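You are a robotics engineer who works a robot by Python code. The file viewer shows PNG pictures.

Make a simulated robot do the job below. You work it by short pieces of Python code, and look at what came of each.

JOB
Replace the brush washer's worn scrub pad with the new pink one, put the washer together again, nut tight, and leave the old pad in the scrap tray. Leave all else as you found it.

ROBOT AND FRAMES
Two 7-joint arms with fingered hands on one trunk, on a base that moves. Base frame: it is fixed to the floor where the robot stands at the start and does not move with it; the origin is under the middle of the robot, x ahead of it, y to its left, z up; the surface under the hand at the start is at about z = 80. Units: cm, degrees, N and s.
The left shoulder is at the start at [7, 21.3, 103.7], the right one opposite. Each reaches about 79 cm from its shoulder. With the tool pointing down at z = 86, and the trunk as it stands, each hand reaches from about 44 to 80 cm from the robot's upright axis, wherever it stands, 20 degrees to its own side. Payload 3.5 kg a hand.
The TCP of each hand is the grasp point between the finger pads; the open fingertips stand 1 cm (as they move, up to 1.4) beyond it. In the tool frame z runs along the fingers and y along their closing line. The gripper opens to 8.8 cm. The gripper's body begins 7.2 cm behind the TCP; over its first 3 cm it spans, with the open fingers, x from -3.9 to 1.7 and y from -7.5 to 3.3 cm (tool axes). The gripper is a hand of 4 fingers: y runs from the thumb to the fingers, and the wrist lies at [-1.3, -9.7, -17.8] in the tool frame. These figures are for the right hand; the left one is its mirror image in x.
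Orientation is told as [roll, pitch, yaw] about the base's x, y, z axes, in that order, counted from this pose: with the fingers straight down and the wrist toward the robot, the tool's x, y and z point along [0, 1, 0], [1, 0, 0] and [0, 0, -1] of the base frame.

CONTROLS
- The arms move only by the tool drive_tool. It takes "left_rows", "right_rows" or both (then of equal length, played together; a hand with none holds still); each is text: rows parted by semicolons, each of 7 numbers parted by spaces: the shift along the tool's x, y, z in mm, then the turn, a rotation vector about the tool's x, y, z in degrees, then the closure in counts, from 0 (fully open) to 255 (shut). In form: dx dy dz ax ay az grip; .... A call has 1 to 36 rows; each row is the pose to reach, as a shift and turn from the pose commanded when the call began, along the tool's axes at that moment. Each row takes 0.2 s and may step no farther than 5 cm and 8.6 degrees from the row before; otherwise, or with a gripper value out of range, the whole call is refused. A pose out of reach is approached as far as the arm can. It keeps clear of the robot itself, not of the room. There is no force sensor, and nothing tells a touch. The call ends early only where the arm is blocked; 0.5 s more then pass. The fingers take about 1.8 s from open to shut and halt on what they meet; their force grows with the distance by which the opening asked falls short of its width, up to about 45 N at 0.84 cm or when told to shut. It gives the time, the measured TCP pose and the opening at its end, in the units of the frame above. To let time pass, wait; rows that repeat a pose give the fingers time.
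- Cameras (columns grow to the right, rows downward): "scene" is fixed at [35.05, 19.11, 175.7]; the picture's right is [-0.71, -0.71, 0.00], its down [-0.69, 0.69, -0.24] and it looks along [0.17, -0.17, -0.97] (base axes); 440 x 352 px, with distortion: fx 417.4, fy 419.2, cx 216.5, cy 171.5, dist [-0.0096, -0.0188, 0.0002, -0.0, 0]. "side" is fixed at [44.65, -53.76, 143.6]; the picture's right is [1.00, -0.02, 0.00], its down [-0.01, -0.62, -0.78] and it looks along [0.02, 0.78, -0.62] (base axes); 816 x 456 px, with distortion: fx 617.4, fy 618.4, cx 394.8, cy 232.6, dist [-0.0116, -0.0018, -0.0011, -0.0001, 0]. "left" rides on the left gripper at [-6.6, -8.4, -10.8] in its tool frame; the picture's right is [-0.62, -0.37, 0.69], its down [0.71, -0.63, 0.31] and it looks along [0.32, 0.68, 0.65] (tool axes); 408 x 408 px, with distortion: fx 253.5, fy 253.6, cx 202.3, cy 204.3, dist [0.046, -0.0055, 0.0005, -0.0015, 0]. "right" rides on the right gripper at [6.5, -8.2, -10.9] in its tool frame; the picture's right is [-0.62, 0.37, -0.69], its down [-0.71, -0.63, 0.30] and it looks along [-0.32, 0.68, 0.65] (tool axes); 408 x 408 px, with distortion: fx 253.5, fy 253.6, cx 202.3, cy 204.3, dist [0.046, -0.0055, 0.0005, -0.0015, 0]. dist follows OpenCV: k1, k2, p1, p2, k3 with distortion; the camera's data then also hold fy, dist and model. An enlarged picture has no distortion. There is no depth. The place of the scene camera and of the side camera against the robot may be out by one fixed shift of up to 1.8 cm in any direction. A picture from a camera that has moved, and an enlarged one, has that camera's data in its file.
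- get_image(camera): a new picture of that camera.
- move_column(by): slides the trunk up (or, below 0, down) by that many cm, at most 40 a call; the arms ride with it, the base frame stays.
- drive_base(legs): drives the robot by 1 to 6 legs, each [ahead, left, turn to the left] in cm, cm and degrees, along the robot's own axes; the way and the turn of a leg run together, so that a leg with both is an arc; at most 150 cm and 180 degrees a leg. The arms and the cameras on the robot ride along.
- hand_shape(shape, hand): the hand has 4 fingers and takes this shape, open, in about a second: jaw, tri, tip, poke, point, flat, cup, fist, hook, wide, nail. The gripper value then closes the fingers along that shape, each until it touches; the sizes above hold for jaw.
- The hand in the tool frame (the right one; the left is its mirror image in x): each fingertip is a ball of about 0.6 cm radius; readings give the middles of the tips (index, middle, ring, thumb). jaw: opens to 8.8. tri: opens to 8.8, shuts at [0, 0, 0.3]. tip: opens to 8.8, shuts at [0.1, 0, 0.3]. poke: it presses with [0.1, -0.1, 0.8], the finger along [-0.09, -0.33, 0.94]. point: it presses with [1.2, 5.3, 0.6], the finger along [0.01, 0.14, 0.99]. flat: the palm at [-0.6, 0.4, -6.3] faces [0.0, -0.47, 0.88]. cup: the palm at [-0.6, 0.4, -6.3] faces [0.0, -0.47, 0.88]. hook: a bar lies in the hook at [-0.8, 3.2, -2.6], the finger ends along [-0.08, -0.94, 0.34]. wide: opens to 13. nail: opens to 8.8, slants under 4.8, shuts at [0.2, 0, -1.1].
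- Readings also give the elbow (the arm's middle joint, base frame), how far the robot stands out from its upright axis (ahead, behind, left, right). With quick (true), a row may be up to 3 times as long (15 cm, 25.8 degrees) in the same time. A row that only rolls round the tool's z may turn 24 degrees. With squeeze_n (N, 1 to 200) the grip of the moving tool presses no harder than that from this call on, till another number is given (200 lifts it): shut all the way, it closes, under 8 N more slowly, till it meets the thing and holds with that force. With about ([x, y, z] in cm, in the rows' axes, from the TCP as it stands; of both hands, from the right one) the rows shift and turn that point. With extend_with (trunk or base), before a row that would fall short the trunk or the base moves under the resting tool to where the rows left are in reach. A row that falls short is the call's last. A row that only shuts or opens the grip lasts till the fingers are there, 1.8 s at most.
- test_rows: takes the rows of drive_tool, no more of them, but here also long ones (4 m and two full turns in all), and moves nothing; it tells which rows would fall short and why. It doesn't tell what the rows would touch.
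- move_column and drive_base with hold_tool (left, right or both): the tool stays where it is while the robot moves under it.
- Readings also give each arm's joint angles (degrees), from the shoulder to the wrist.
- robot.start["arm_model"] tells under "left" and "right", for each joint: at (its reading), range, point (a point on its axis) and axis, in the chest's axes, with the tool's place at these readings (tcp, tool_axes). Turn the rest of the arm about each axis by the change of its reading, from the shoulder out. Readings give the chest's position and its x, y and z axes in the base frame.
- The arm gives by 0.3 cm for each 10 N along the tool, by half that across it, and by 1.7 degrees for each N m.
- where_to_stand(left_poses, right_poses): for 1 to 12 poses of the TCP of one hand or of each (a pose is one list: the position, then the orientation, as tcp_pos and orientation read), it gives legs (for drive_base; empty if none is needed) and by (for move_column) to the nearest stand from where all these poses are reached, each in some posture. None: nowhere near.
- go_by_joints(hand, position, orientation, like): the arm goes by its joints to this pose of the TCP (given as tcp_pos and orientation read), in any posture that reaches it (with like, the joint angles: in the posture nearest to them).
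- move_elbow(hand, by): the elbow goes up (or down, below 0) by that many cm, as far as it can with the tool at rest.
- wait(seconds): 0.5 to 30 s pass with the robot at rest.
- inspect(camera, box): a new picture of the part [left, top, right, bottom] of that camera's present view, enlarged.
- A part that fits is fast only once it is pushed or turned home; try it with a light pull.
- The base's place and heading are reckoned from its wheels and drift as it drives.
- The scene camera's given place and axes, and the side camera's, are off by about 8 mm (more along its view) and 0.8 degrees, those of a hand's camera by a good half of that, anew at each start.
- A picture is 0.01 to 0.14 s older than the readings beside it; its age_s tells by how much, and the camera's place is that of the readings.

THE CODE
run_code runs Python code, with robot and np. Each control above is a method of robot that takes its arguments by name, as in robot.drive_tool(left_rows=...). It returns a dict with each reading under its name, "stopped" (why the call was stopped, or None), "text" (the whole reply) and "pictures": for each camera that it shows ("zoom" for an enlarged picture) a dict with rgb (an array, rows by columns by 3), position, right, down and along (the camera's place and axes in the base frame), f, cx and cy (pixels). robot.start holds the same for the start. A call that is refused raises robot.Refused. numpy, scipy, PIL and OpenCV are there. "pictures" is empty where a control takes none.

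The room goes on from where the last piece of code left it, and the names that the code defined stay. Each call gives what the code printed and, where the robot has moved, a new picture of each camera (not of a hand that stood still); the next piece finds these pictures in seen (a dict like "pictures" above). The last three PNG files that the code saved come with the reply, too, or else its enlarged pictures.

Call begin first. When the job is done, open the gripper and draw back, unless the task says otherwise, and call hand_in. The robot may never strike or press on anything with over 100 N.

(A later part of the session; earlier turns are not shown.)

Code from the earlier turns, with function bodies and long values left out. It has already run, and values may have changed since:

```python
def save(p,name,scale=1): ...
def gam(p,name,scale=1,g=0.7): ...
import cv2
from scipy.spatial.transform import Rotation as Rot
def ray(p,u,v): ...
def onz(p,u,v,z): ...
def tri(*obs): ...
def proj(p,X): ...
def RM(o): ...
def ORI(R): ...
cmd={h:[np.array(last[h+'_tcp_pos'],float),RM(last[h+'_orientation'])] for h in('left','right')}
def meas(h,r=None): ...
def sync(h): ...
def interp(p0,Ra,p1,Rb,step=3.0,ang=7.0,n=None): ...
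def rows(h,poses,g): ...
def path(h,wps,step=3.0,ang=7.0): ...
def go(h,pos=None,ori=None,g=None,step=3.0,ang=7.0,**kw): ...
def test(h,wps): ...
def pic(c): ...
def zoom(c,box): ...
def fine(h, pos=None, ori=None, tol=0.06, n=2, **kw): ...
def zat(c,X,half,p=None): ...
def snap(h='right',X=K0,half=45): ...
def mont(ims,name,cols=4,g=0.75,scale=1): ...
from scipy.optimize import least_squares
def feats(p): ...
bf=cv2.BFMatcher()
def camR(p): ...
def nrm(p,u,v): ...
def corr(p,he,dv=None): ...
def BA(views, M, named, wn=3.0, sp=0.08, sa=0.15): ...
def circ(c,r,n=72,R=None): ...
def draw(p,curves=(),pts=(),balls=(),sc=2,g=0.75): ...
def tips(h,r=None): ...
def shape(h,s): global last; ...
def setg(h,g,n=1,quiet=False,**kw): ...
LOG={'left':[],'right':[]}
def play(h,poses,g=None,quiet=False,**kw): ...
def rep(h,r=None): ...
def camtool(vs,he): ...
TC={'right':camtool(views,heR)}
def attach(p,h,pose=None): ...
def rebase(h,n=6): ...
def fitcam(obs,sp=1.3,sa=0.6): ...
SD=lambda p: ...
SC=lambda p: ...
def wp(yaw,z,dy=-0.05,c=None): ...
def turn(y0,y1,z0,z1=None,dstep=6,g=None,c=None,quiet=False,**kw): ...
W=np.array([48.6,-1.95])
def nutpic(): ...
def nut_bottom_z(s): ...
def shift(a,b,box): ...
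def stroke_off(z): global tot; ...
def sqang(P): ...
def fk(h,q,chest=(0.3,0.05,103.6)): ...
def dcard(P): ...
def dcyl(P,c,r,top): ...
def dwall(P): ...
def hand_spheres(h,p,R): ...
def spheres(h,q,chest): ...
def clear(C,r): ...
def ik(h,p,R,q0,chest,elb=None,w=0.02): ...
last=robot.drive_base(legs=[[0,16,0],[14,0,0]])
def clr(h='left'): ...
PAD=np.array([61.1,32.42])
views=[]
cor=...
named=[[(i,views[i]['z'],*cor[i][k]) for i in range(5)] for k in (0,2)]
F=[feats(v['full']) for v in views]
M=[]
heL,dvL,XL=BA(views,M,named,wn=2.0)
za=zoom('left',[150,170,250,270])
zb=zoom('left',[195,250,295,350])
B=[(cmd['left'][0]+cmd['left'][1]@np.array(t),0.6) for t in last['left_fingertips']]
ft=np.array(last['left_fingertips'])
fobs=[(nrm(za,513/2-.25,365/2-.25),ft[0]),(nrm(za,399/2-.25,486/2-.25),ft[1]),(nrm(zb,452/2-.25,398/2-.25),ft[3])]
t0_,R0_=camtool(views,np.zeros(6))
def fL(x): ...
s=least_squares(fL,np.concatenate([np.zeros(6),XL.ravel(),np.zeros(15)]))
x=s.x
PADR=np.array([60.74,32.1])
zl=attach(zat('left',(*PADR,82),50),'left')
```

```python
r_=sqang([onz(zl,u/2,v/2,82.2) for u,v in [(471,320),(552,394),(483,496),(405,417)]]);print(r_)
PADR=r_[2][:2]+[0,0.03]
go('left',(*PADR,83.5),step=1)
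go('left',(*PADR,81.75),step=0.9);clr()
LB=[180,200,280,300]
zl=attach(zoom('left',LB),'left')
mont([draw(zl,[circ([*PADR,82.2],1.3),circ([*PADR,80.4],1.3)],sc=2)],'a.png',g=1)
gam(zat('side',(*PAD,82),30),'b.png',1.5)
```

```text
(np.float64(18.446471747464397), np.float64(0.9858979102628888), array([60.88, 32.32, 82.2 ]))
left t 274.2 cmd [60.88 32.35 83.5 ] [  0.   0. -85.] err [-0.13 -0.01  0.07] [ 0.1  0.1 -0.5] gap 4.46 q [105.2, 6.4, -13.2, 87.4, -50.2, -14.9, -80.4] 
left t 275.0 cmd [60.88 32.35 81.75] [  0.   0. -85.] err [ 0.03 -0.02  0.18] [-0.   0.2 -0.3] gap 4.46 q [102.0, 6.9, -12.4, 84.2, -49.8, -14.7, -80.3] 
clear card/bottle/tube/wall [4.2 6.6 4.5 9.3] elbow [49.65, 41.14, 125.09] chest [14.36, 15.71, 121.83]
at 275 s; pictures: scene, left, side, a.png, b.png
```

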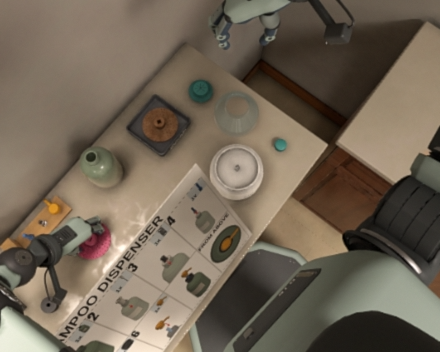

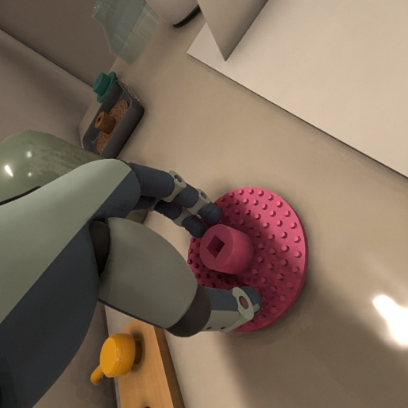

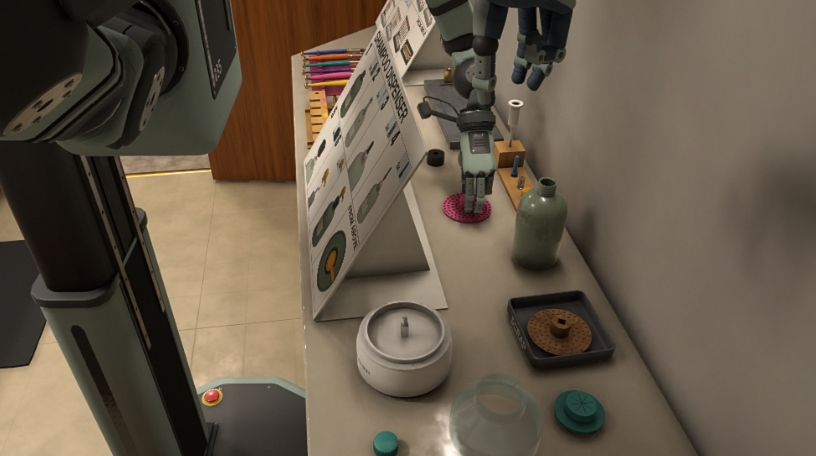

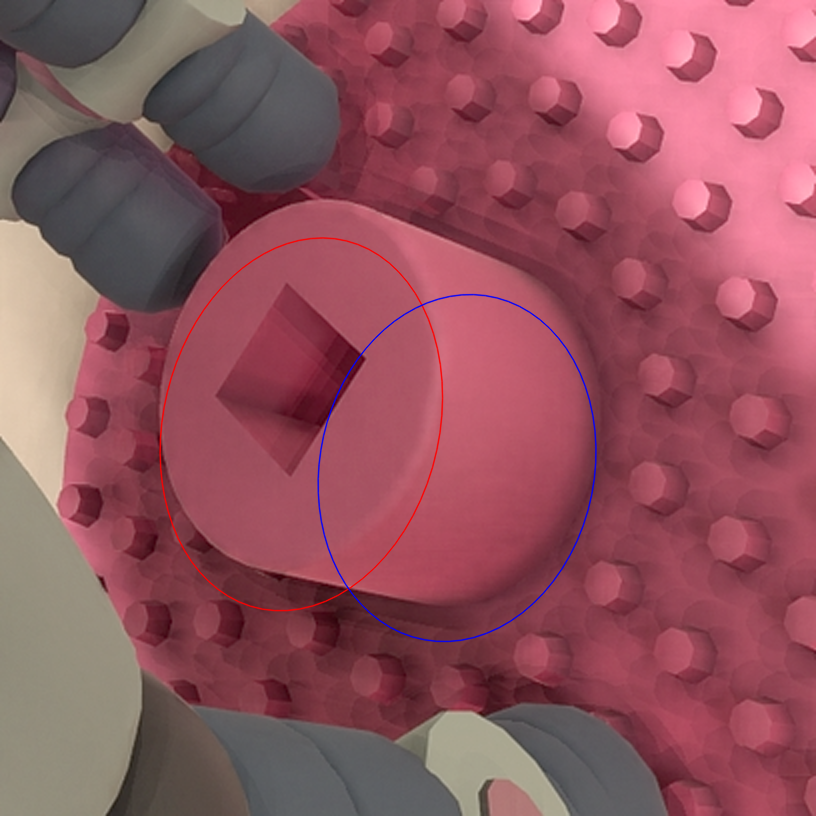

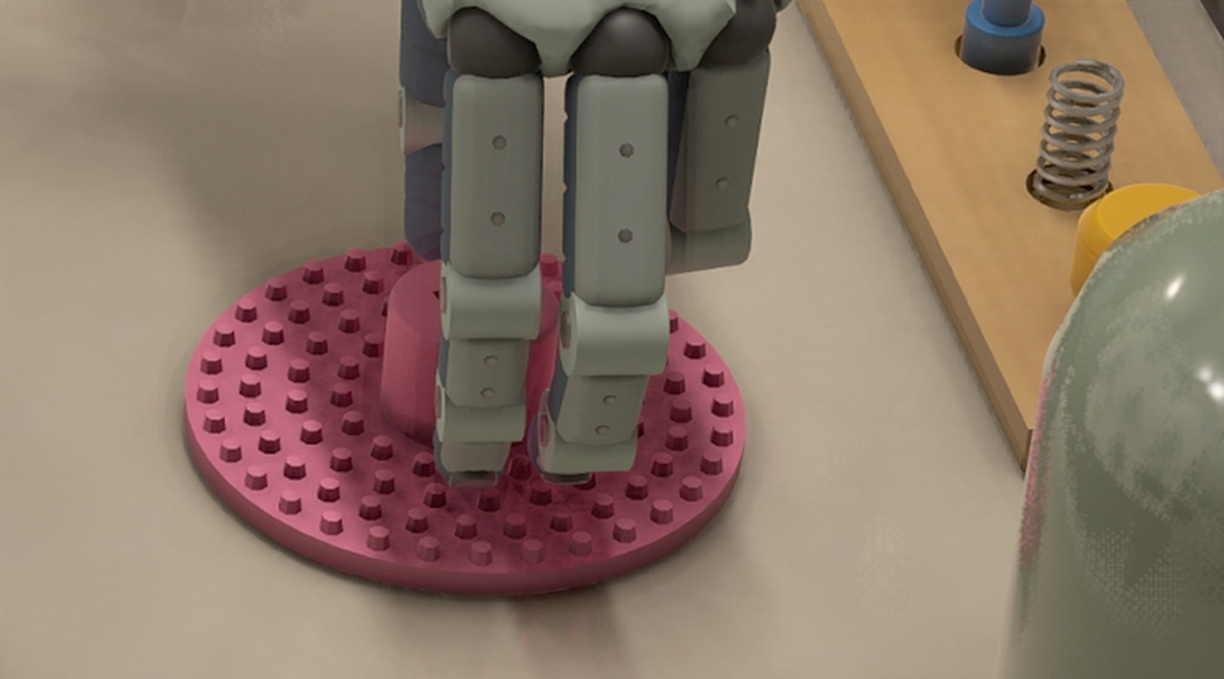

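```python
r_=sqang([onz(zl,u/2,v/2,82.15) for u,v in [(286,283),(365,358),(291,476),(217,396)]]);print(r_)
d=r_[2][:2]-PADR;print(d)
PADR=PADR+0.75*d
go('left',(*PADR,81.75));zs=[zoom('left',LB)]
setg('left',255,squeeze_n=12);zs.append(zoom('left',LB))
go('left',(*PADR,83.5),step=0.5);zs.append(zoom('left',LB));print(last['left_fingertips'])
mont(zs,'a.png',scale=1.3)
gam(zat('side',(*PAD,83),30),'b.png',1.5)
```

```text
(np.float64(19.37261394203129), np.float64(0.9873560388074791), array([60.8 , 32.04, 82.15]))
[-0.08 -0.31]
left t 275.6 cmd [60.82 32.12 81.75] [  0.   0. -85.] err [ 0.01 -0.06  0.09] [-0.   0.1 -0.3] gap 4.46 q [102.1, 6.4, -12.3, 84.6, -49.6, -14.2, -80.3] 
255 gap 2.09 [[-0.71, 1.72, 0.3], [0.66, 1.41, 0.45], [2.13, -0.63, -4.58], [0.01, -1.94, 0.29]] [60.83, 32.04, 81.88] [0.1, 0.0, -85.3]
left t 278.4 cmd [60.82 32.12 83.5 ] [  0.   0. -85.] err [-0.03  0.    0.09] [ 0.  -0.1 -0.3] gap 2.0 q [105.2, 6.1, -13.0, 87.4, -50.0, -14.7, -80.2] 
[[-0.72, 1.58, 0.33], [0.9, 1.4, 0.29], [2.1, -0.47, -5.32], [0.06, -1.63, 0.31]]
at 278 s; pictures: scene, left, side, a.png, b.png
```

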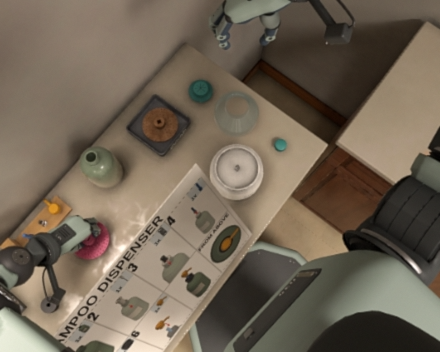

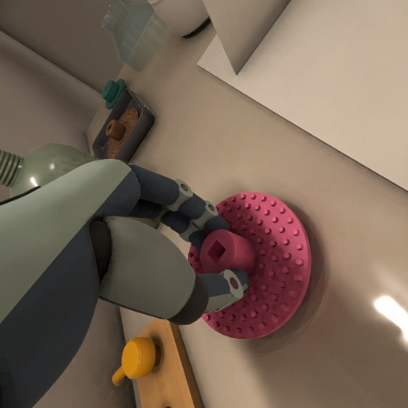

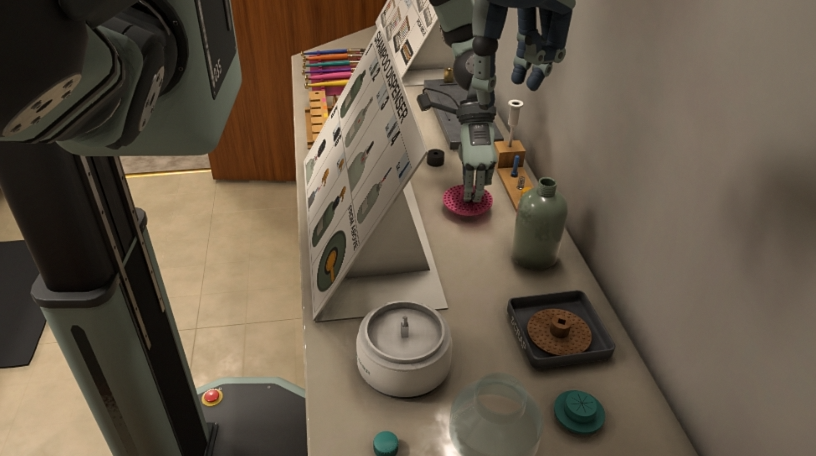

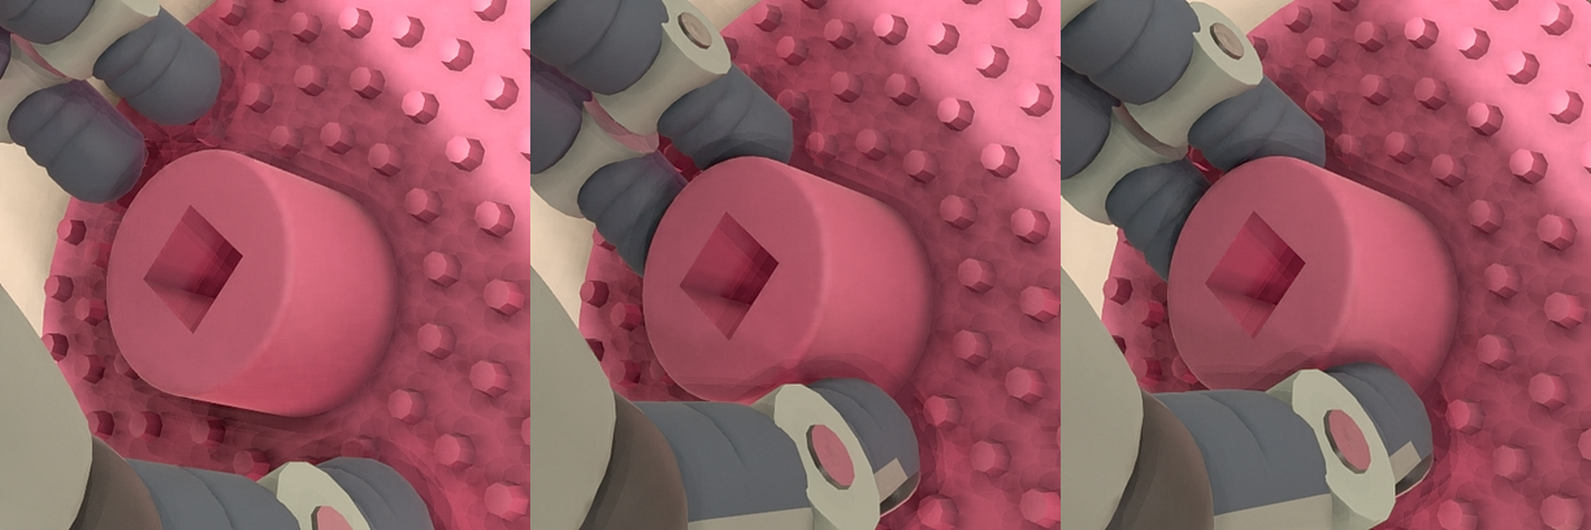

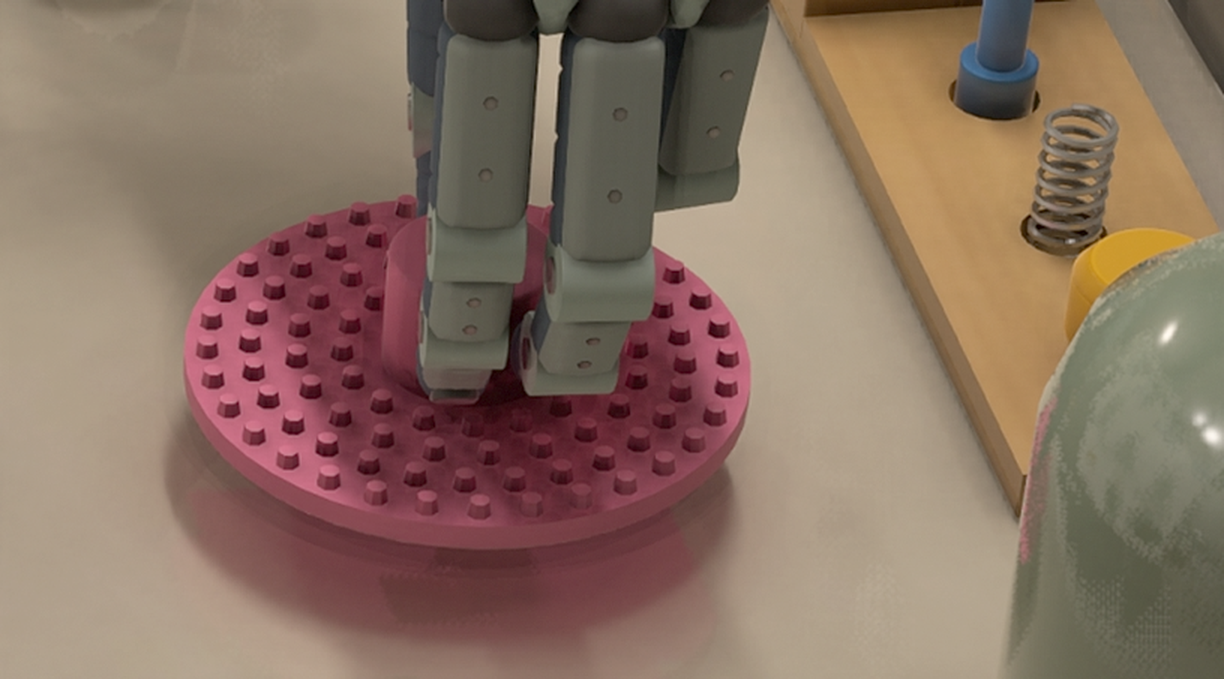

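```python
hold_ref=zoom('left',LB)
for p in [(61.5,32.3,88),(62,32.5,93),(62,33,99),(61.5,34,108),(60,35,117)]:
    go('left',p,step=2);c=clr()
    if c.min()<2: break
zb=zoom('left',LB);print(shift(hold_ref,zb,(100,140,220,280)),last['left_finger_gap'])
```

```text
left t 279.5 cmd [61.5 32.3 88. ] [  0.   0. -85.] err [-0.07 -0.02  0.09] [ 0.1  0.1 -0.2] gap 2.01 q [112.6, 5.6, -14.2, 91.3, -51.0, -17.8, -78.3] 
clear card/bottle/tube/wall [5.8 6.2 7.  8.9] elbow [49.23, 40.86, 130.4] chest [14.35, 15.71, 121.82]
left t 280.4 cmd [62.  32.5 93. ] [  0.   0. -85.] err [-0.19 -0.03 -0.12] [-0.  -0.  -0.4] gap 1.96 q [120.3, 5.3, -15.5, 94.7, -52.3, -21.7, -76.0] 
clear card/bottle/tube/wall [4.1 6.8 9.6 8.5] elbow [47.48, 40.49, 134.11] chest [14.32, 15.71, 121.82]
left t 281.6 cmd [62. 33. 99.] [  0.   0. -85.] err [-0.25 -0.19  0.23] [-0.  -0.  -0.3] gap 1.96 q [130.0, 5.2, -17.0, 97.8, -54.0, -27.5, -72.4] 
clear card/bottle/tube/wall [ 5.8  9.8 11.7  8.5] elbow [45.1, 40.71, 138.25] chest [14.32, 15.64, 121.74]
left t 283.0 cmd [ 61.5  34.  108. ] [  0.   0. -85.] err [-0.25  0.1   0.35] [ 0.1  0.  -0.4] gap 1.95 q [142.8, 6.9, -18.2, 98.2, -57.2, -38.3, -65.0] 
clear card/bottle/tube/wall [11.5 17.2 17.5  8.9] elbow [41.01, 41.78, 143.09] chest [14.27, 15.64, 121.74]
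left t 284.5 cmd [ 60.  35. 117.] [  0.   0. -85.] err [-0.26  0.3   0.24] [ 0.1  0.1 -0.4] gap 1.9 q [154.3, 10.6, -17.2, 95.4, -60.8, -50.4, -54.8] 
clear card/bottle/tube/wall [14.9 25.9 25.4 10.3] elbow [36.05, 43.3, 146.25] chest [14.27, 15.67, 121.74]
(2, -2, 0.86) 1.9
at 284 s; pictures: scene, left, side, 421_zoom.png, 427_zoom.png
```

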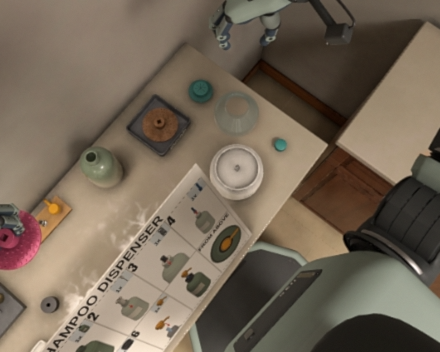

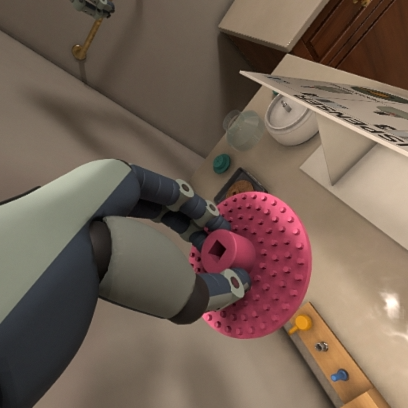

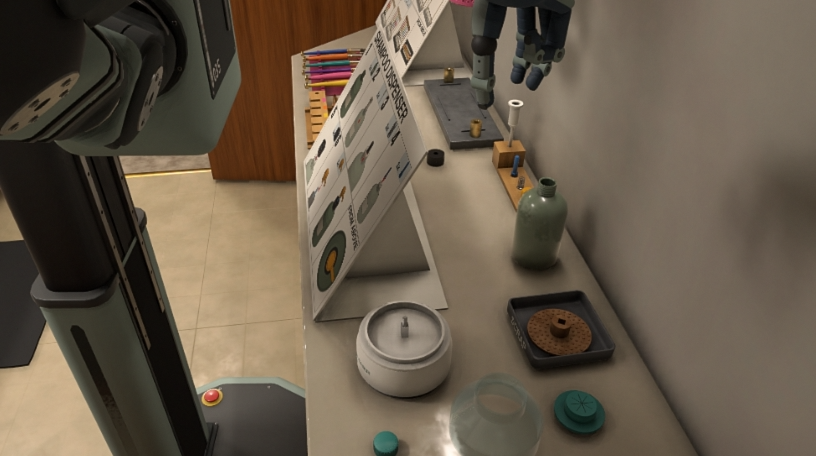

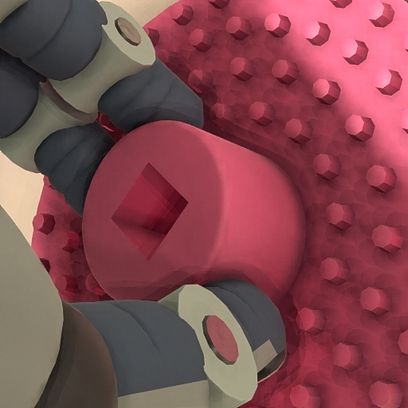

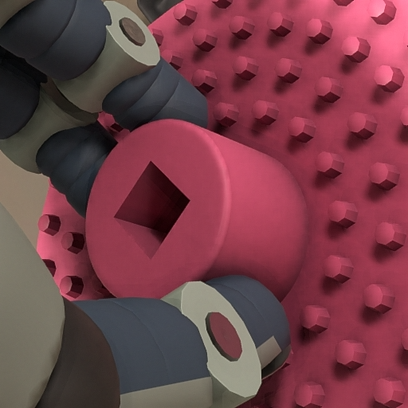

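```python
def after_base():
    for h in ('left','right'): sync(h);LOG[h].clear()
    print(last['robot x, y, heading'],last['chest position'],last['stopped'],last['left_tcp_pos'],last['right_tcp_pos'])
last=robot.drive_base(legs=[[-14,0,0],[0,-15,0]]);after_base()
go('right',(46,-30,121),(0,0,45))
test('left',[((48,12,117),(0,0,-30)),((48.6,-2,115),(0,0,-9)),((48.6,-2,100),None),((48.6,-2,87.5),None)])
play('left',path('left',[((48,12,117),(0,0,-30)),((48.6,-2,115),(0,0,-9))],step=2.5,ang=6));clr()
```

```text
[0.07, 0.5, 0.4] [0.37, 0.1, 121.81] None [45.71, 19.79, 117.09] [42.1, -23.44, 121.74]
right t 288.6 cmd [ 46. -30. 121.] [ 0.  0. 45.] err [0.1  0.18 0.19] [-0.2  0.1  0.2] gap 4.17 q [153.4, 62.5, 55.3, 98.3, 69.3, -35.5, -90.1] 
every row is in reach
left fingertips at the last pose, as now bent (base frame): [[50.0, -2.7, 87.3], [50.1, -1.2, 87.3], [48.6, 0.3, 93.1], [46.9, -1.5, 87.4]]
left t 292.4 cmd [ 48.6  -2.  115. ] [ 0.  0. -9.] err [ 0.03  0.11 -0.07] [-0.  -0.2 -0. ] gap 1.89 q [164.6, -14.8, 31.7, 106.8, 12.2, -17.8, 18.8] 
clear card/bottle/tube/wall [12.3 32.  52.6 26.6] elbow [16.8, 12.64, 148.16] chest [0.32, 0.19, 121.75]
at 292 s; pictures: scene, right, left, side
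```

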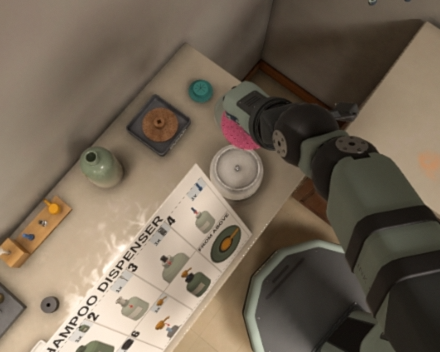

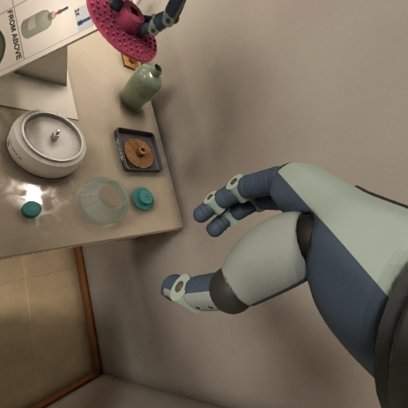

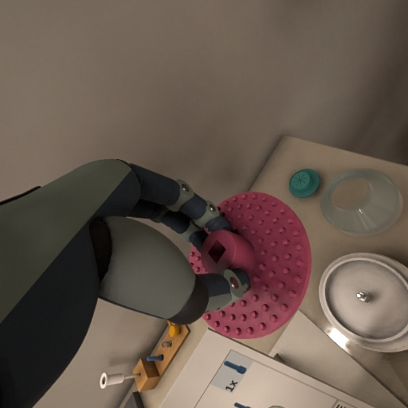

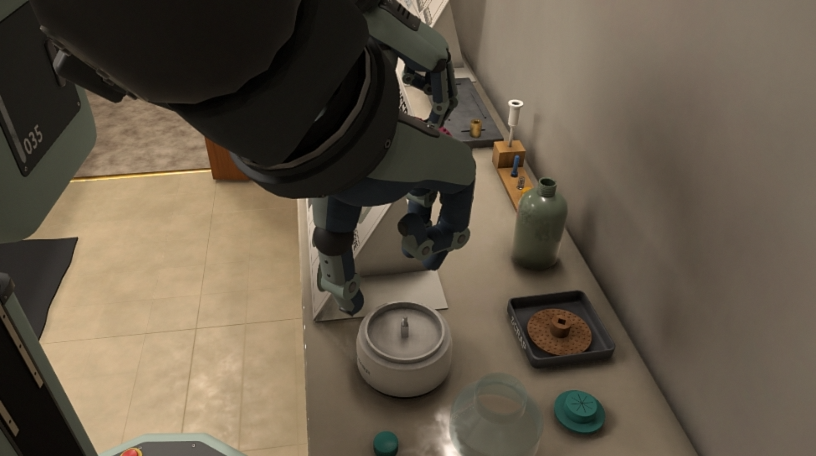

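```python
last=robot.move_column(by=-12);after_base();clr()
test('right',[((40,-24,102),(0,0,52)),((36,-21,95),(0,0,55))])
play('right',path('right',[((40,-24,102),(0,0,52)),((36,-21,95),(0,0,55))]))
go('left',(48.6,-2,99),(0,0,-9),step=2);clr()
pr=attach(pic('right'),'right');RB=None
u,v=proj(pr,np.array([*W,89]))[0];RB=[round(u-42),round(v-42),round(u+42),round(v+42)];print(RB)
r0=attach(zoom('right',RB),'right');SB2=[360,285,450,365];s0=SD(zoom('side',SB2))
l0=attach(zat('left',(*W,88),40),'left')
mont([r0,l0],'a.png',scale=2);gam(s0,'b.png',2)
```

```text
[0.07, 0.51, 0.4] [0.3, 0.19, 109.69] None [48.53, -1.91, 102.95] [46.04, -29.87, 109.29]
clear card/bottle/tube/wall [ 6.2 25.3 48.4 26.7] elbow [16.73, 12.61, 136.16] chest [0.3, 0.19, 109.69]
every row is in reach
right fingertips at the last pose, as now bent (base frame): [[37.1, -18.3, 94.5], [38.3, -19.2, 94.6], [37.5, -22.6, 99.5], [34.5, -23.2, 94.7]]
right t 296.4 cmd [ 36. -21.  95.] [ 0.  0. 55.] err [ 0.04 -0.22 -0.16] [ 0.3  0.1 -0.3] gap 4.17 q [145.7, 79.4, 52.9, 138.9, 56.7, -14.8, -77.1] 
left t 297.3 cmd [48.6 -2.  99. ] [ 0.  0. -9.] err [ 0.12 -0.25 -0.14] [-0.  -0.2 -0.1] gap 1.89 q [157.0, -12.8, 36.1, 108.3, 20.2, -10.5, 17.1] 
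clear card/bottle/tube/wall [ 5.7 23.7 47.7 26.5] elbow [20.22, 13.33, 134.76] chest [0.27, 0.17, 109.71]
[185, 91, 269, 175]
at 297 s; pictures: scene, right, left, side, a.png, b.png
```

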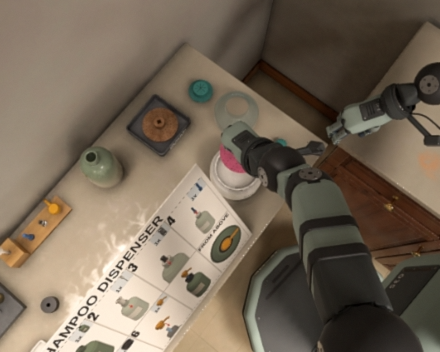

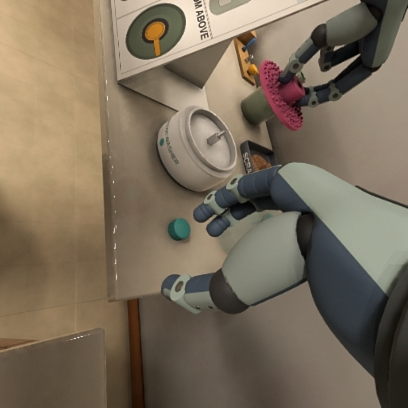

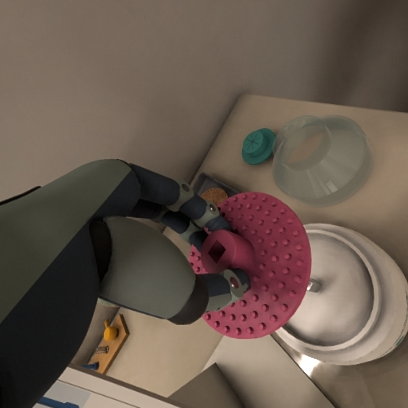

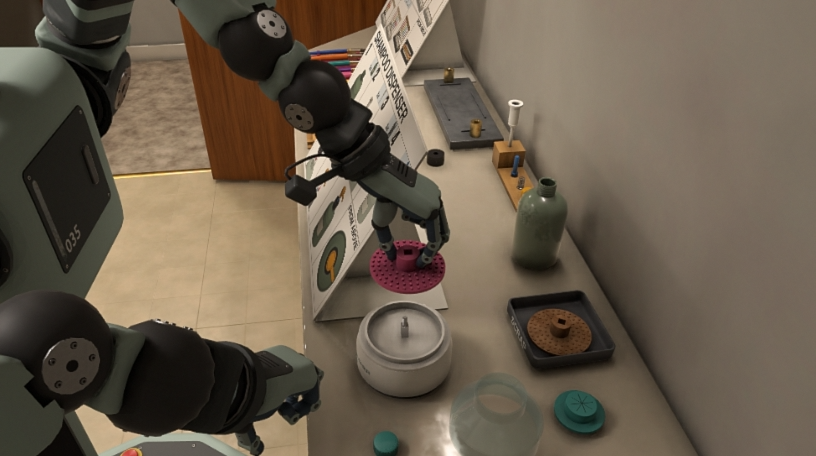

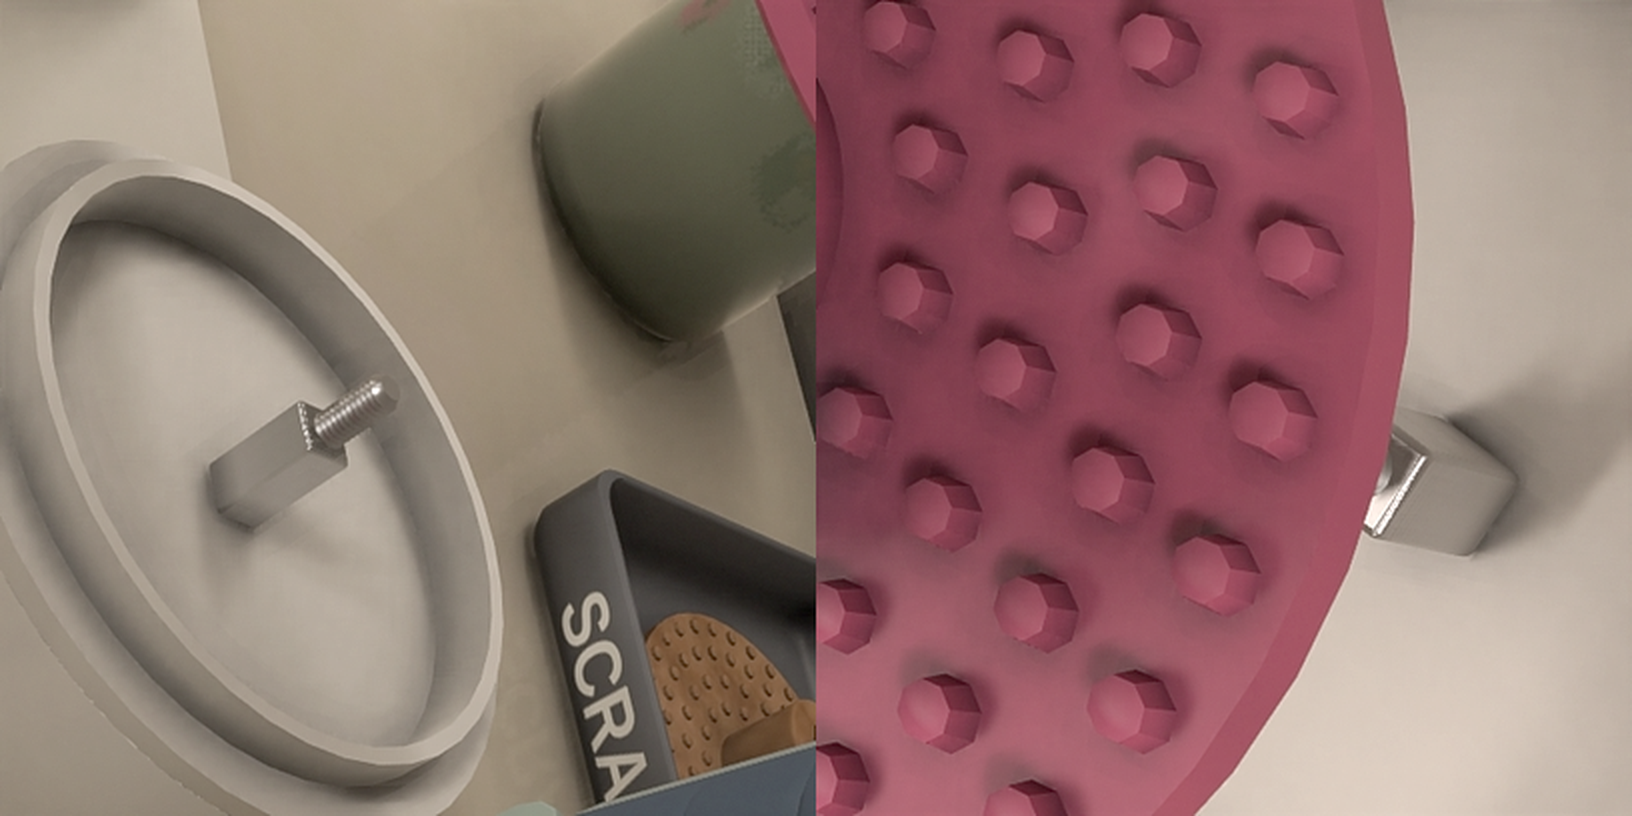

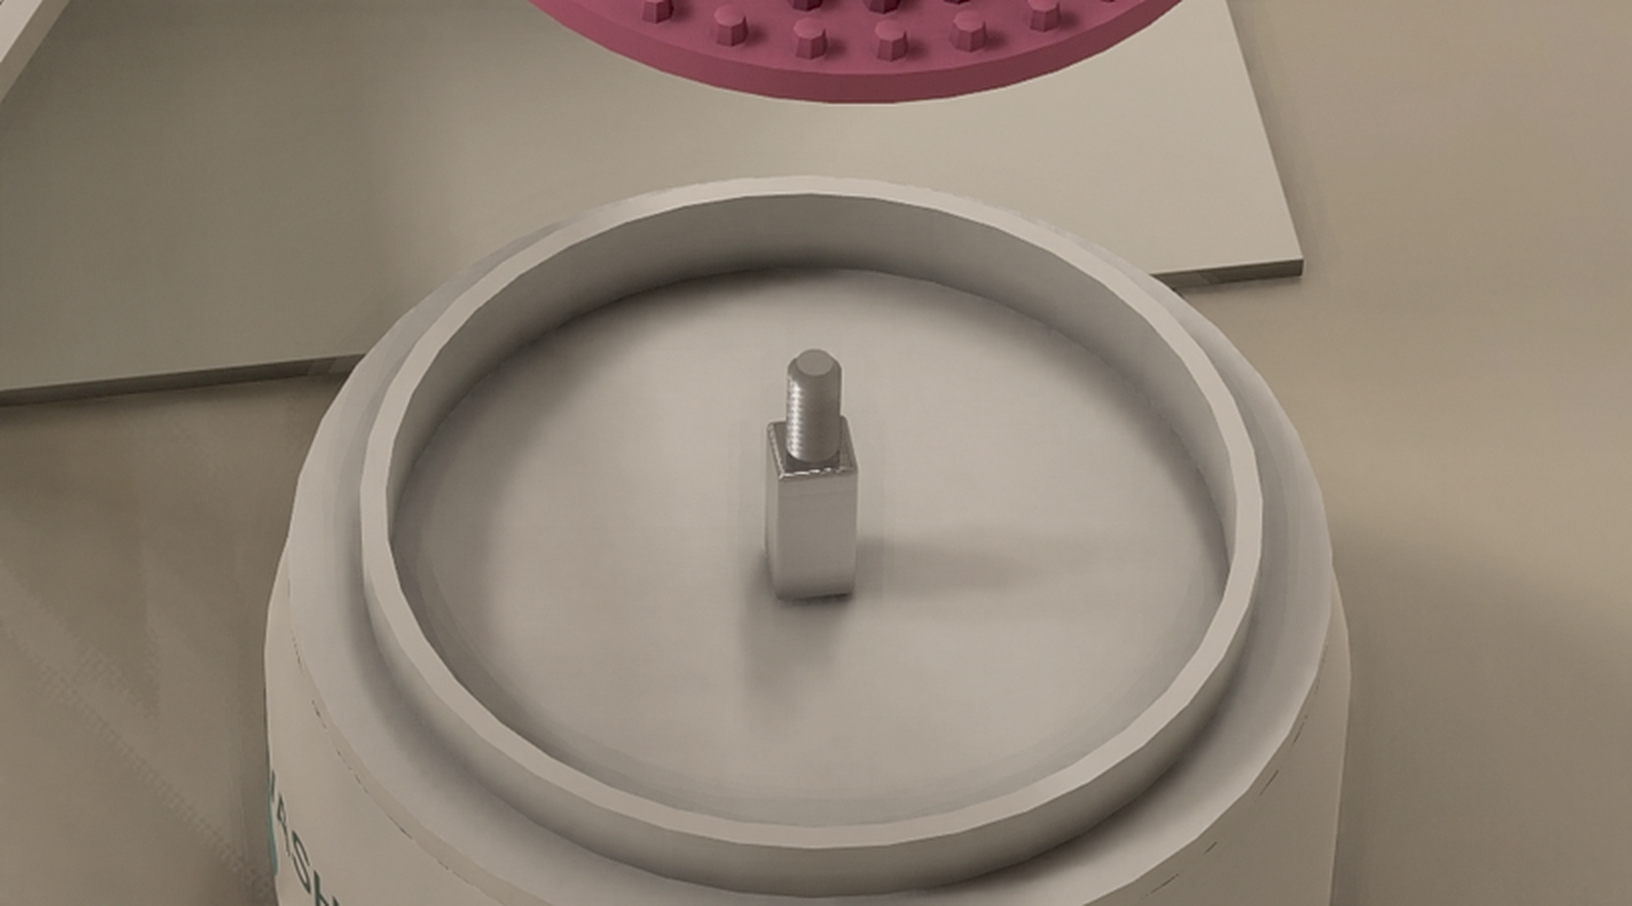

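```python
ST=onz(s0,814/2-.25,362/2-.25,88.8);print('stud by side',ST,'by right',onz(r0,390/2-.25,391/2-.25,88.8),tri((s0,814/2-.25,362/2-.25),(r0,390/2-.25,391/2-.25)))
O,d=ray(r0,390/2-.25,391/2-.25);e=ST-O;offR=e-d*(e@d);print('offR',offR)
def RC(p):
    q=attach(p,'right');q['position']=q['position']+offR;return q
def pinkmask(p):
    a=p['rgb'].astype(float);return ((a[...,0]-a[...,1])/(a[...,0]+a[...,1]+8)>0.2)&(a[...,2]>a[...,1]*1.02)
def contour(p):
    m=pinkmask(p).astype(np.uint8);m=cv2.morphologyEx(m,cv2.MORPH_OPEN,np.ones((3,3),np.uint8))
    n,lab,st,_=cv2.connectedComponentsWithStats(m);m=np.isin(lab,[i for i in range(1,n) if st[i,4]>300]).astype(np.uint8)
    cs=cv2.findContours(m,cv2.RETR_EXTERNAL,cv2.CHAIN_APPROX_NONE)[0];P=np.concatenate([c[:,0] for c in cs]).astype(float)
    H,Wd=m.shape;return P[(P[:,0]>1)&(P[:,1]>1)&(P[:,0]<Wd-2)&(P[:,1]<H-2)][::3]
def padcurves(x,r=4.25):
    R=Rot.from_rotvec([x[3],x[4],0],degrees=True).as_matrix();c=np.array(x[:3]);n=R[:,2]
    return [circ(c,r,120,R),circ(c+0.4*n,r,120,R),circ(c+2.2*n,1.25,48,R)],R
def sdist(p,x,P,r):
    cs,_=padcurves(x,r);uv=np.concatenate([proj(p,cs[0]),proj(p,cs[1])]).astype(np.float32)
    idx=cv2.convexHull(uv,returnPoints=False)[:,0];h=np.concatenate([proj(p,cs[0]),proj(p,cs[1])])[idx]
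    e=np.roll(h,-1,0)-h;L=np.linalg.norm(e,axis=1);ok=L>1e-3;h=h[ok];e=e[ok]/L[ok,None];nn=np.stack([e[:,1],-e[:,0]],1)
    if ((h.mean(0)-h)*nn).sum(1).mean()>0: nn=-nn
    return ((P[:,None,:]-h[None])*nn[None]).sum(2).max(1)+0.5
def fitpad(pics,x0,fixr=None):
    Ps=[contour(p) for p in pics];x=np.array([*x0,4.25])
    for sc in (8,3,1.0):
        sel=[P[abs(sdist(p,x,P,x[5]))<sc*3+1] for p,P in zip(pics,Ps)]
        f=lambda x:np.concatenate([sdist(p,x,P,x[5]) for p,P in zip(pics,sel)]+[[(x[5]-(fixr or 4.25))*(3000 if fixr else 30)]])
        s=least_squares(f,x,loss='cauchy',f_scale=sc*0.7,diff_step=None,x_scale=[.1,.1,.1,1,1,.1]);x=s.x
    print('pad bottom centre',x[:3],'tilt',x[3:5],'r',round(x[5],3),'n',[len(q) for q in sel],'med',np.median(abs(s.fun)).round(2));return x
def observe(fixr=None):
    r1=RC(zoom('right',RB));s1_=SD(zoom('side',SB2))
    print('right cam shift',shift(r0,r1,(26,300,80,380)))
    x=fitpad([r1,s1_],[*(cmd['left'][0]+[0,0,-1.8]),0,0],fixr)
    return r1,s1_,x
go('left',(48.6,-2,91.3),step=1.5);clr()
r1,s1_,xp=observe()
cs,_=padcurves(xp,xp[5])
mont([draw(r1,cs,sc=2)],'a.png',g=1);mont([draw(s1_,cs,sc=2)],'b.png',g=1)
```

```text
stud by side [48.61 -1.95 88.8 ] by right [48.56 -1.63 88.8 ] (array([48.6 , -1.7 , 88.71]), [0.12, 0.12])
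offR [ 0.16 -0.22 -0.08]
left t 299.1 cmd [48.6 -2.  91.3] [ 0.  0. -9.] err [0.07 0.02 0.09] [ 0.1 -0.2 -0.1] gap 1.89 q [143.2, -11.8, 39.4, 109.7, 29.1, 2.5, 15.9] 
clear card/bottle/tube/wall [ 4.  22.1 46.5 26.5] elbow [25.88, 13.86, 131.24] chest [0.32, 0.18, 109.65]
right cam shift (0, 1, 0.96)
pad bottom centre [48.71 -2.3  89.78] tilt [0.63 0.72] r 4.276 n [182, 297] med 0.41
at 299 s; pictures: scene, left, side, a.png, b.png
```

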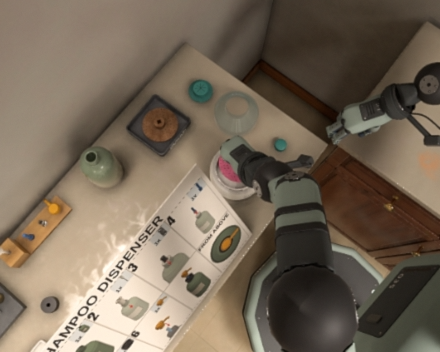

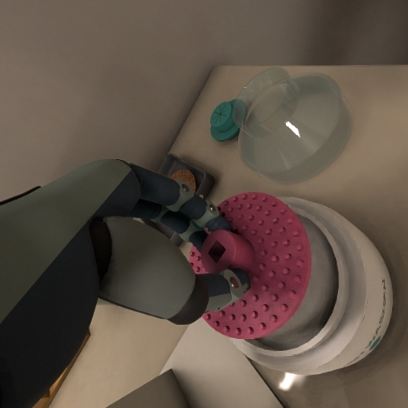

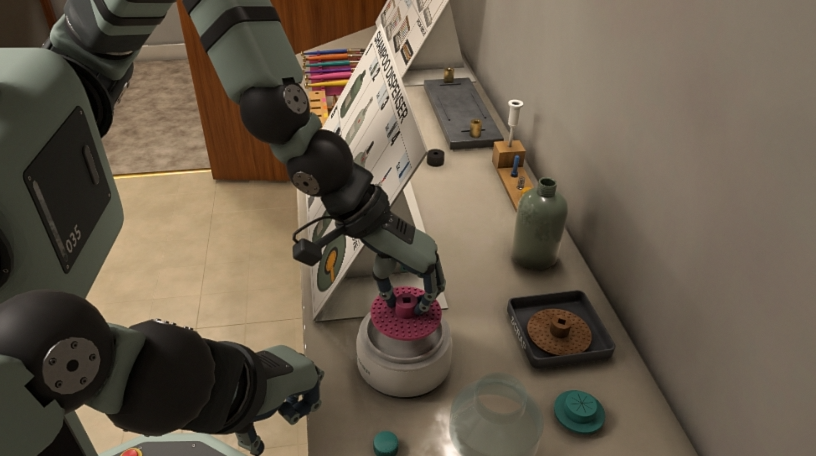

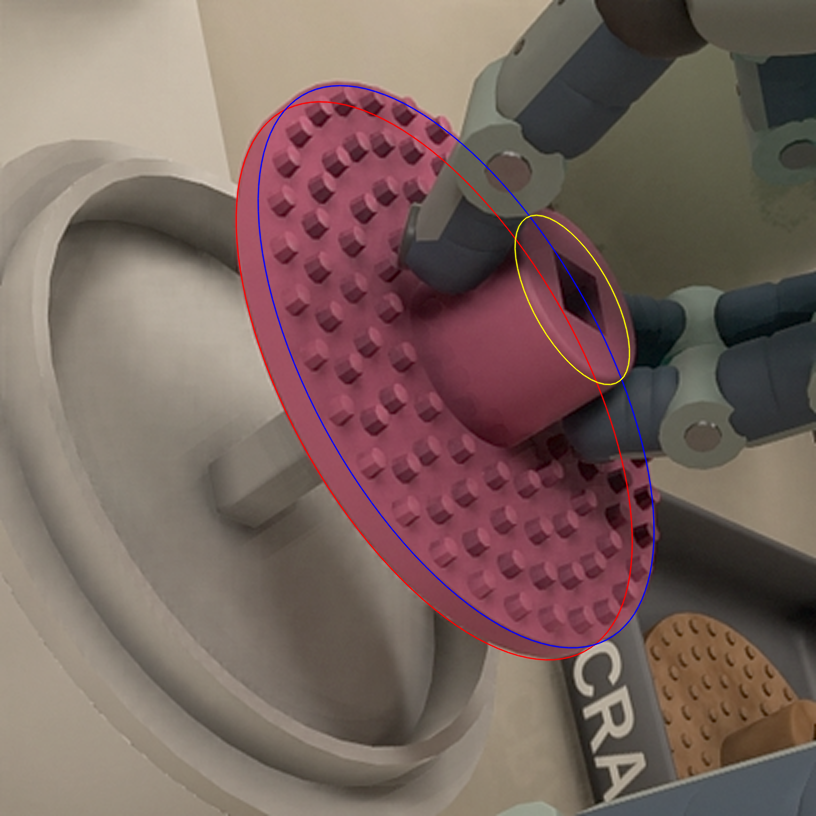

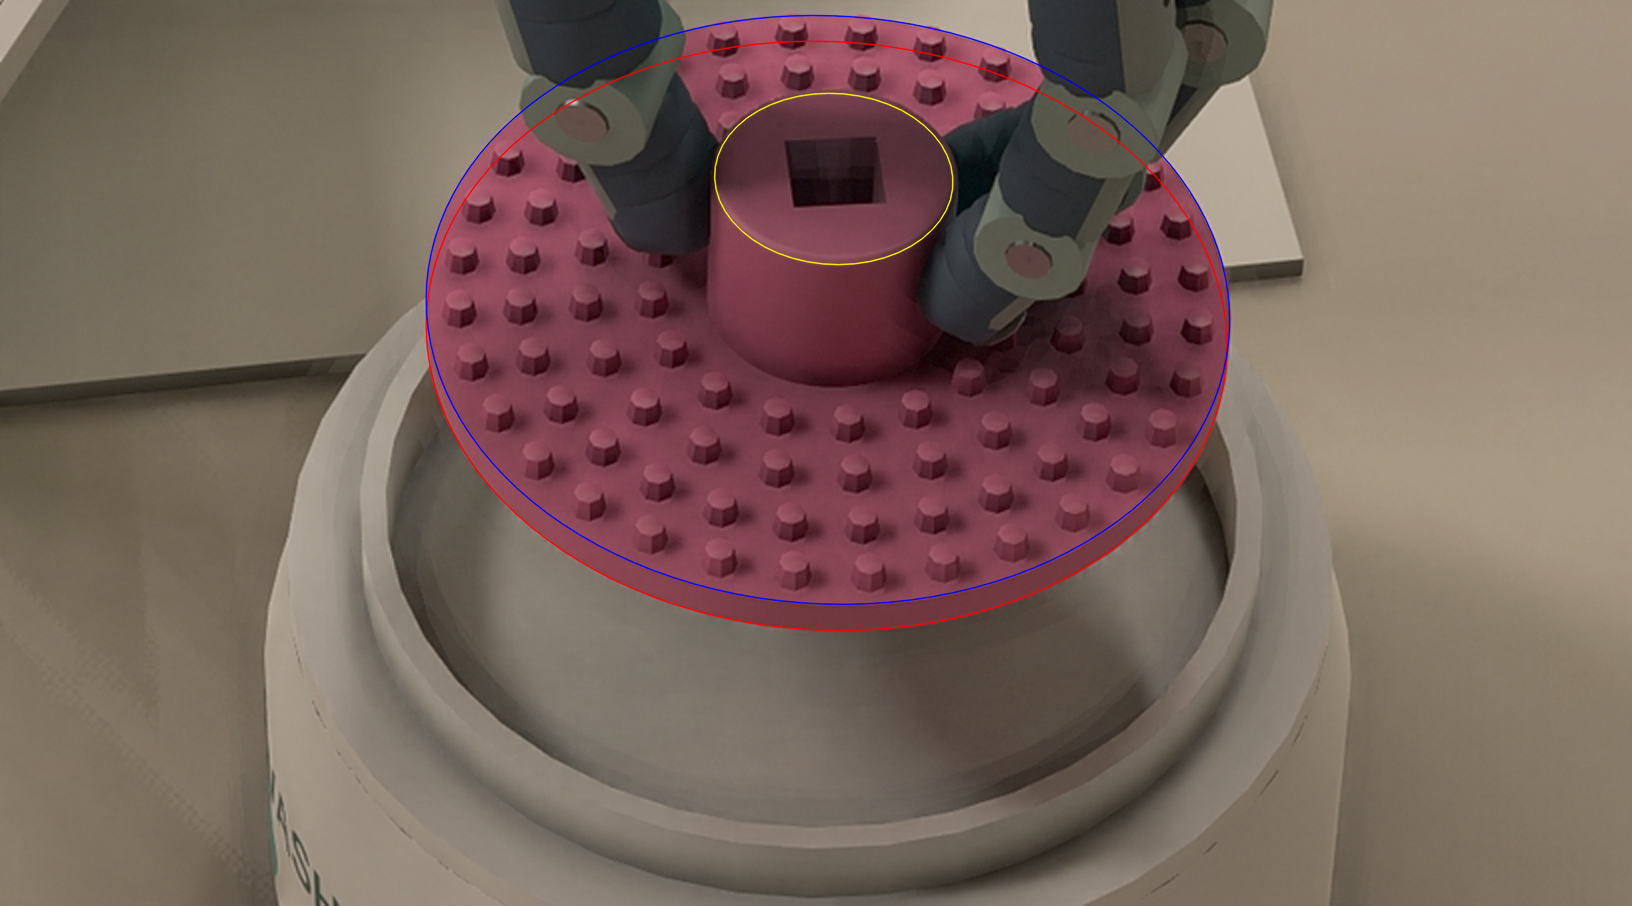

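```python
hc,e=tri((r1,579.5/2-.25,293/2-.25),(s1_,835/2-.25,172/2-.25));print('hole top',hc,e)
a_=sqang([onz(s1_,u/2,v/2,hc[2]) for u,v in [(784,140),(876,137),(886,203),(793,207)]]);print(a_)
dyaw=6.7-a_[0]
Rn=Rot.from_rotvec([-0.5,-0.5,dyaw],degrees=True).as_matrix()@cmd['left'][1]
go('left',cmd['left'][0]+[ST[0]-xp[0],ST[1]-xp[1],-0.5],Rn)
r1,s1_,xp=observe(4.27)
cs,_=padcurves(xp,xp[5])
mont([draw(r1,cs,sc=2)],'a.png',g=1);mont([draw(s1_,cs,sc=2)],'b.png',g=1)
```

```text
hole top [48.74 -2.31 92.07] [0.03, 0.03]
(np.float64(2.717422091348721), np.float64(0.9777747378562582), array([48.75, -2.34, 92.07]))
left t 299.7 cmd [48.5  -1.65 90.8 ] [-0.4 -0.6 -5. ] err [ 0.14 -0.11 -0.02] [-0.   0.4  0. ] gap 1.89 q [142.7, -12.7, 39.7, 109.8, 31.3, 2.7, 20.7] 
right cam shift (-1, 0, 0.96)
pad bottom centre [48.57 -2.04 89.34] tilt [0.07 0.82] r 4.27 n [181, 295] med 0.36
at 300 s; pictures: scene, left, side, a.png, b.png
```

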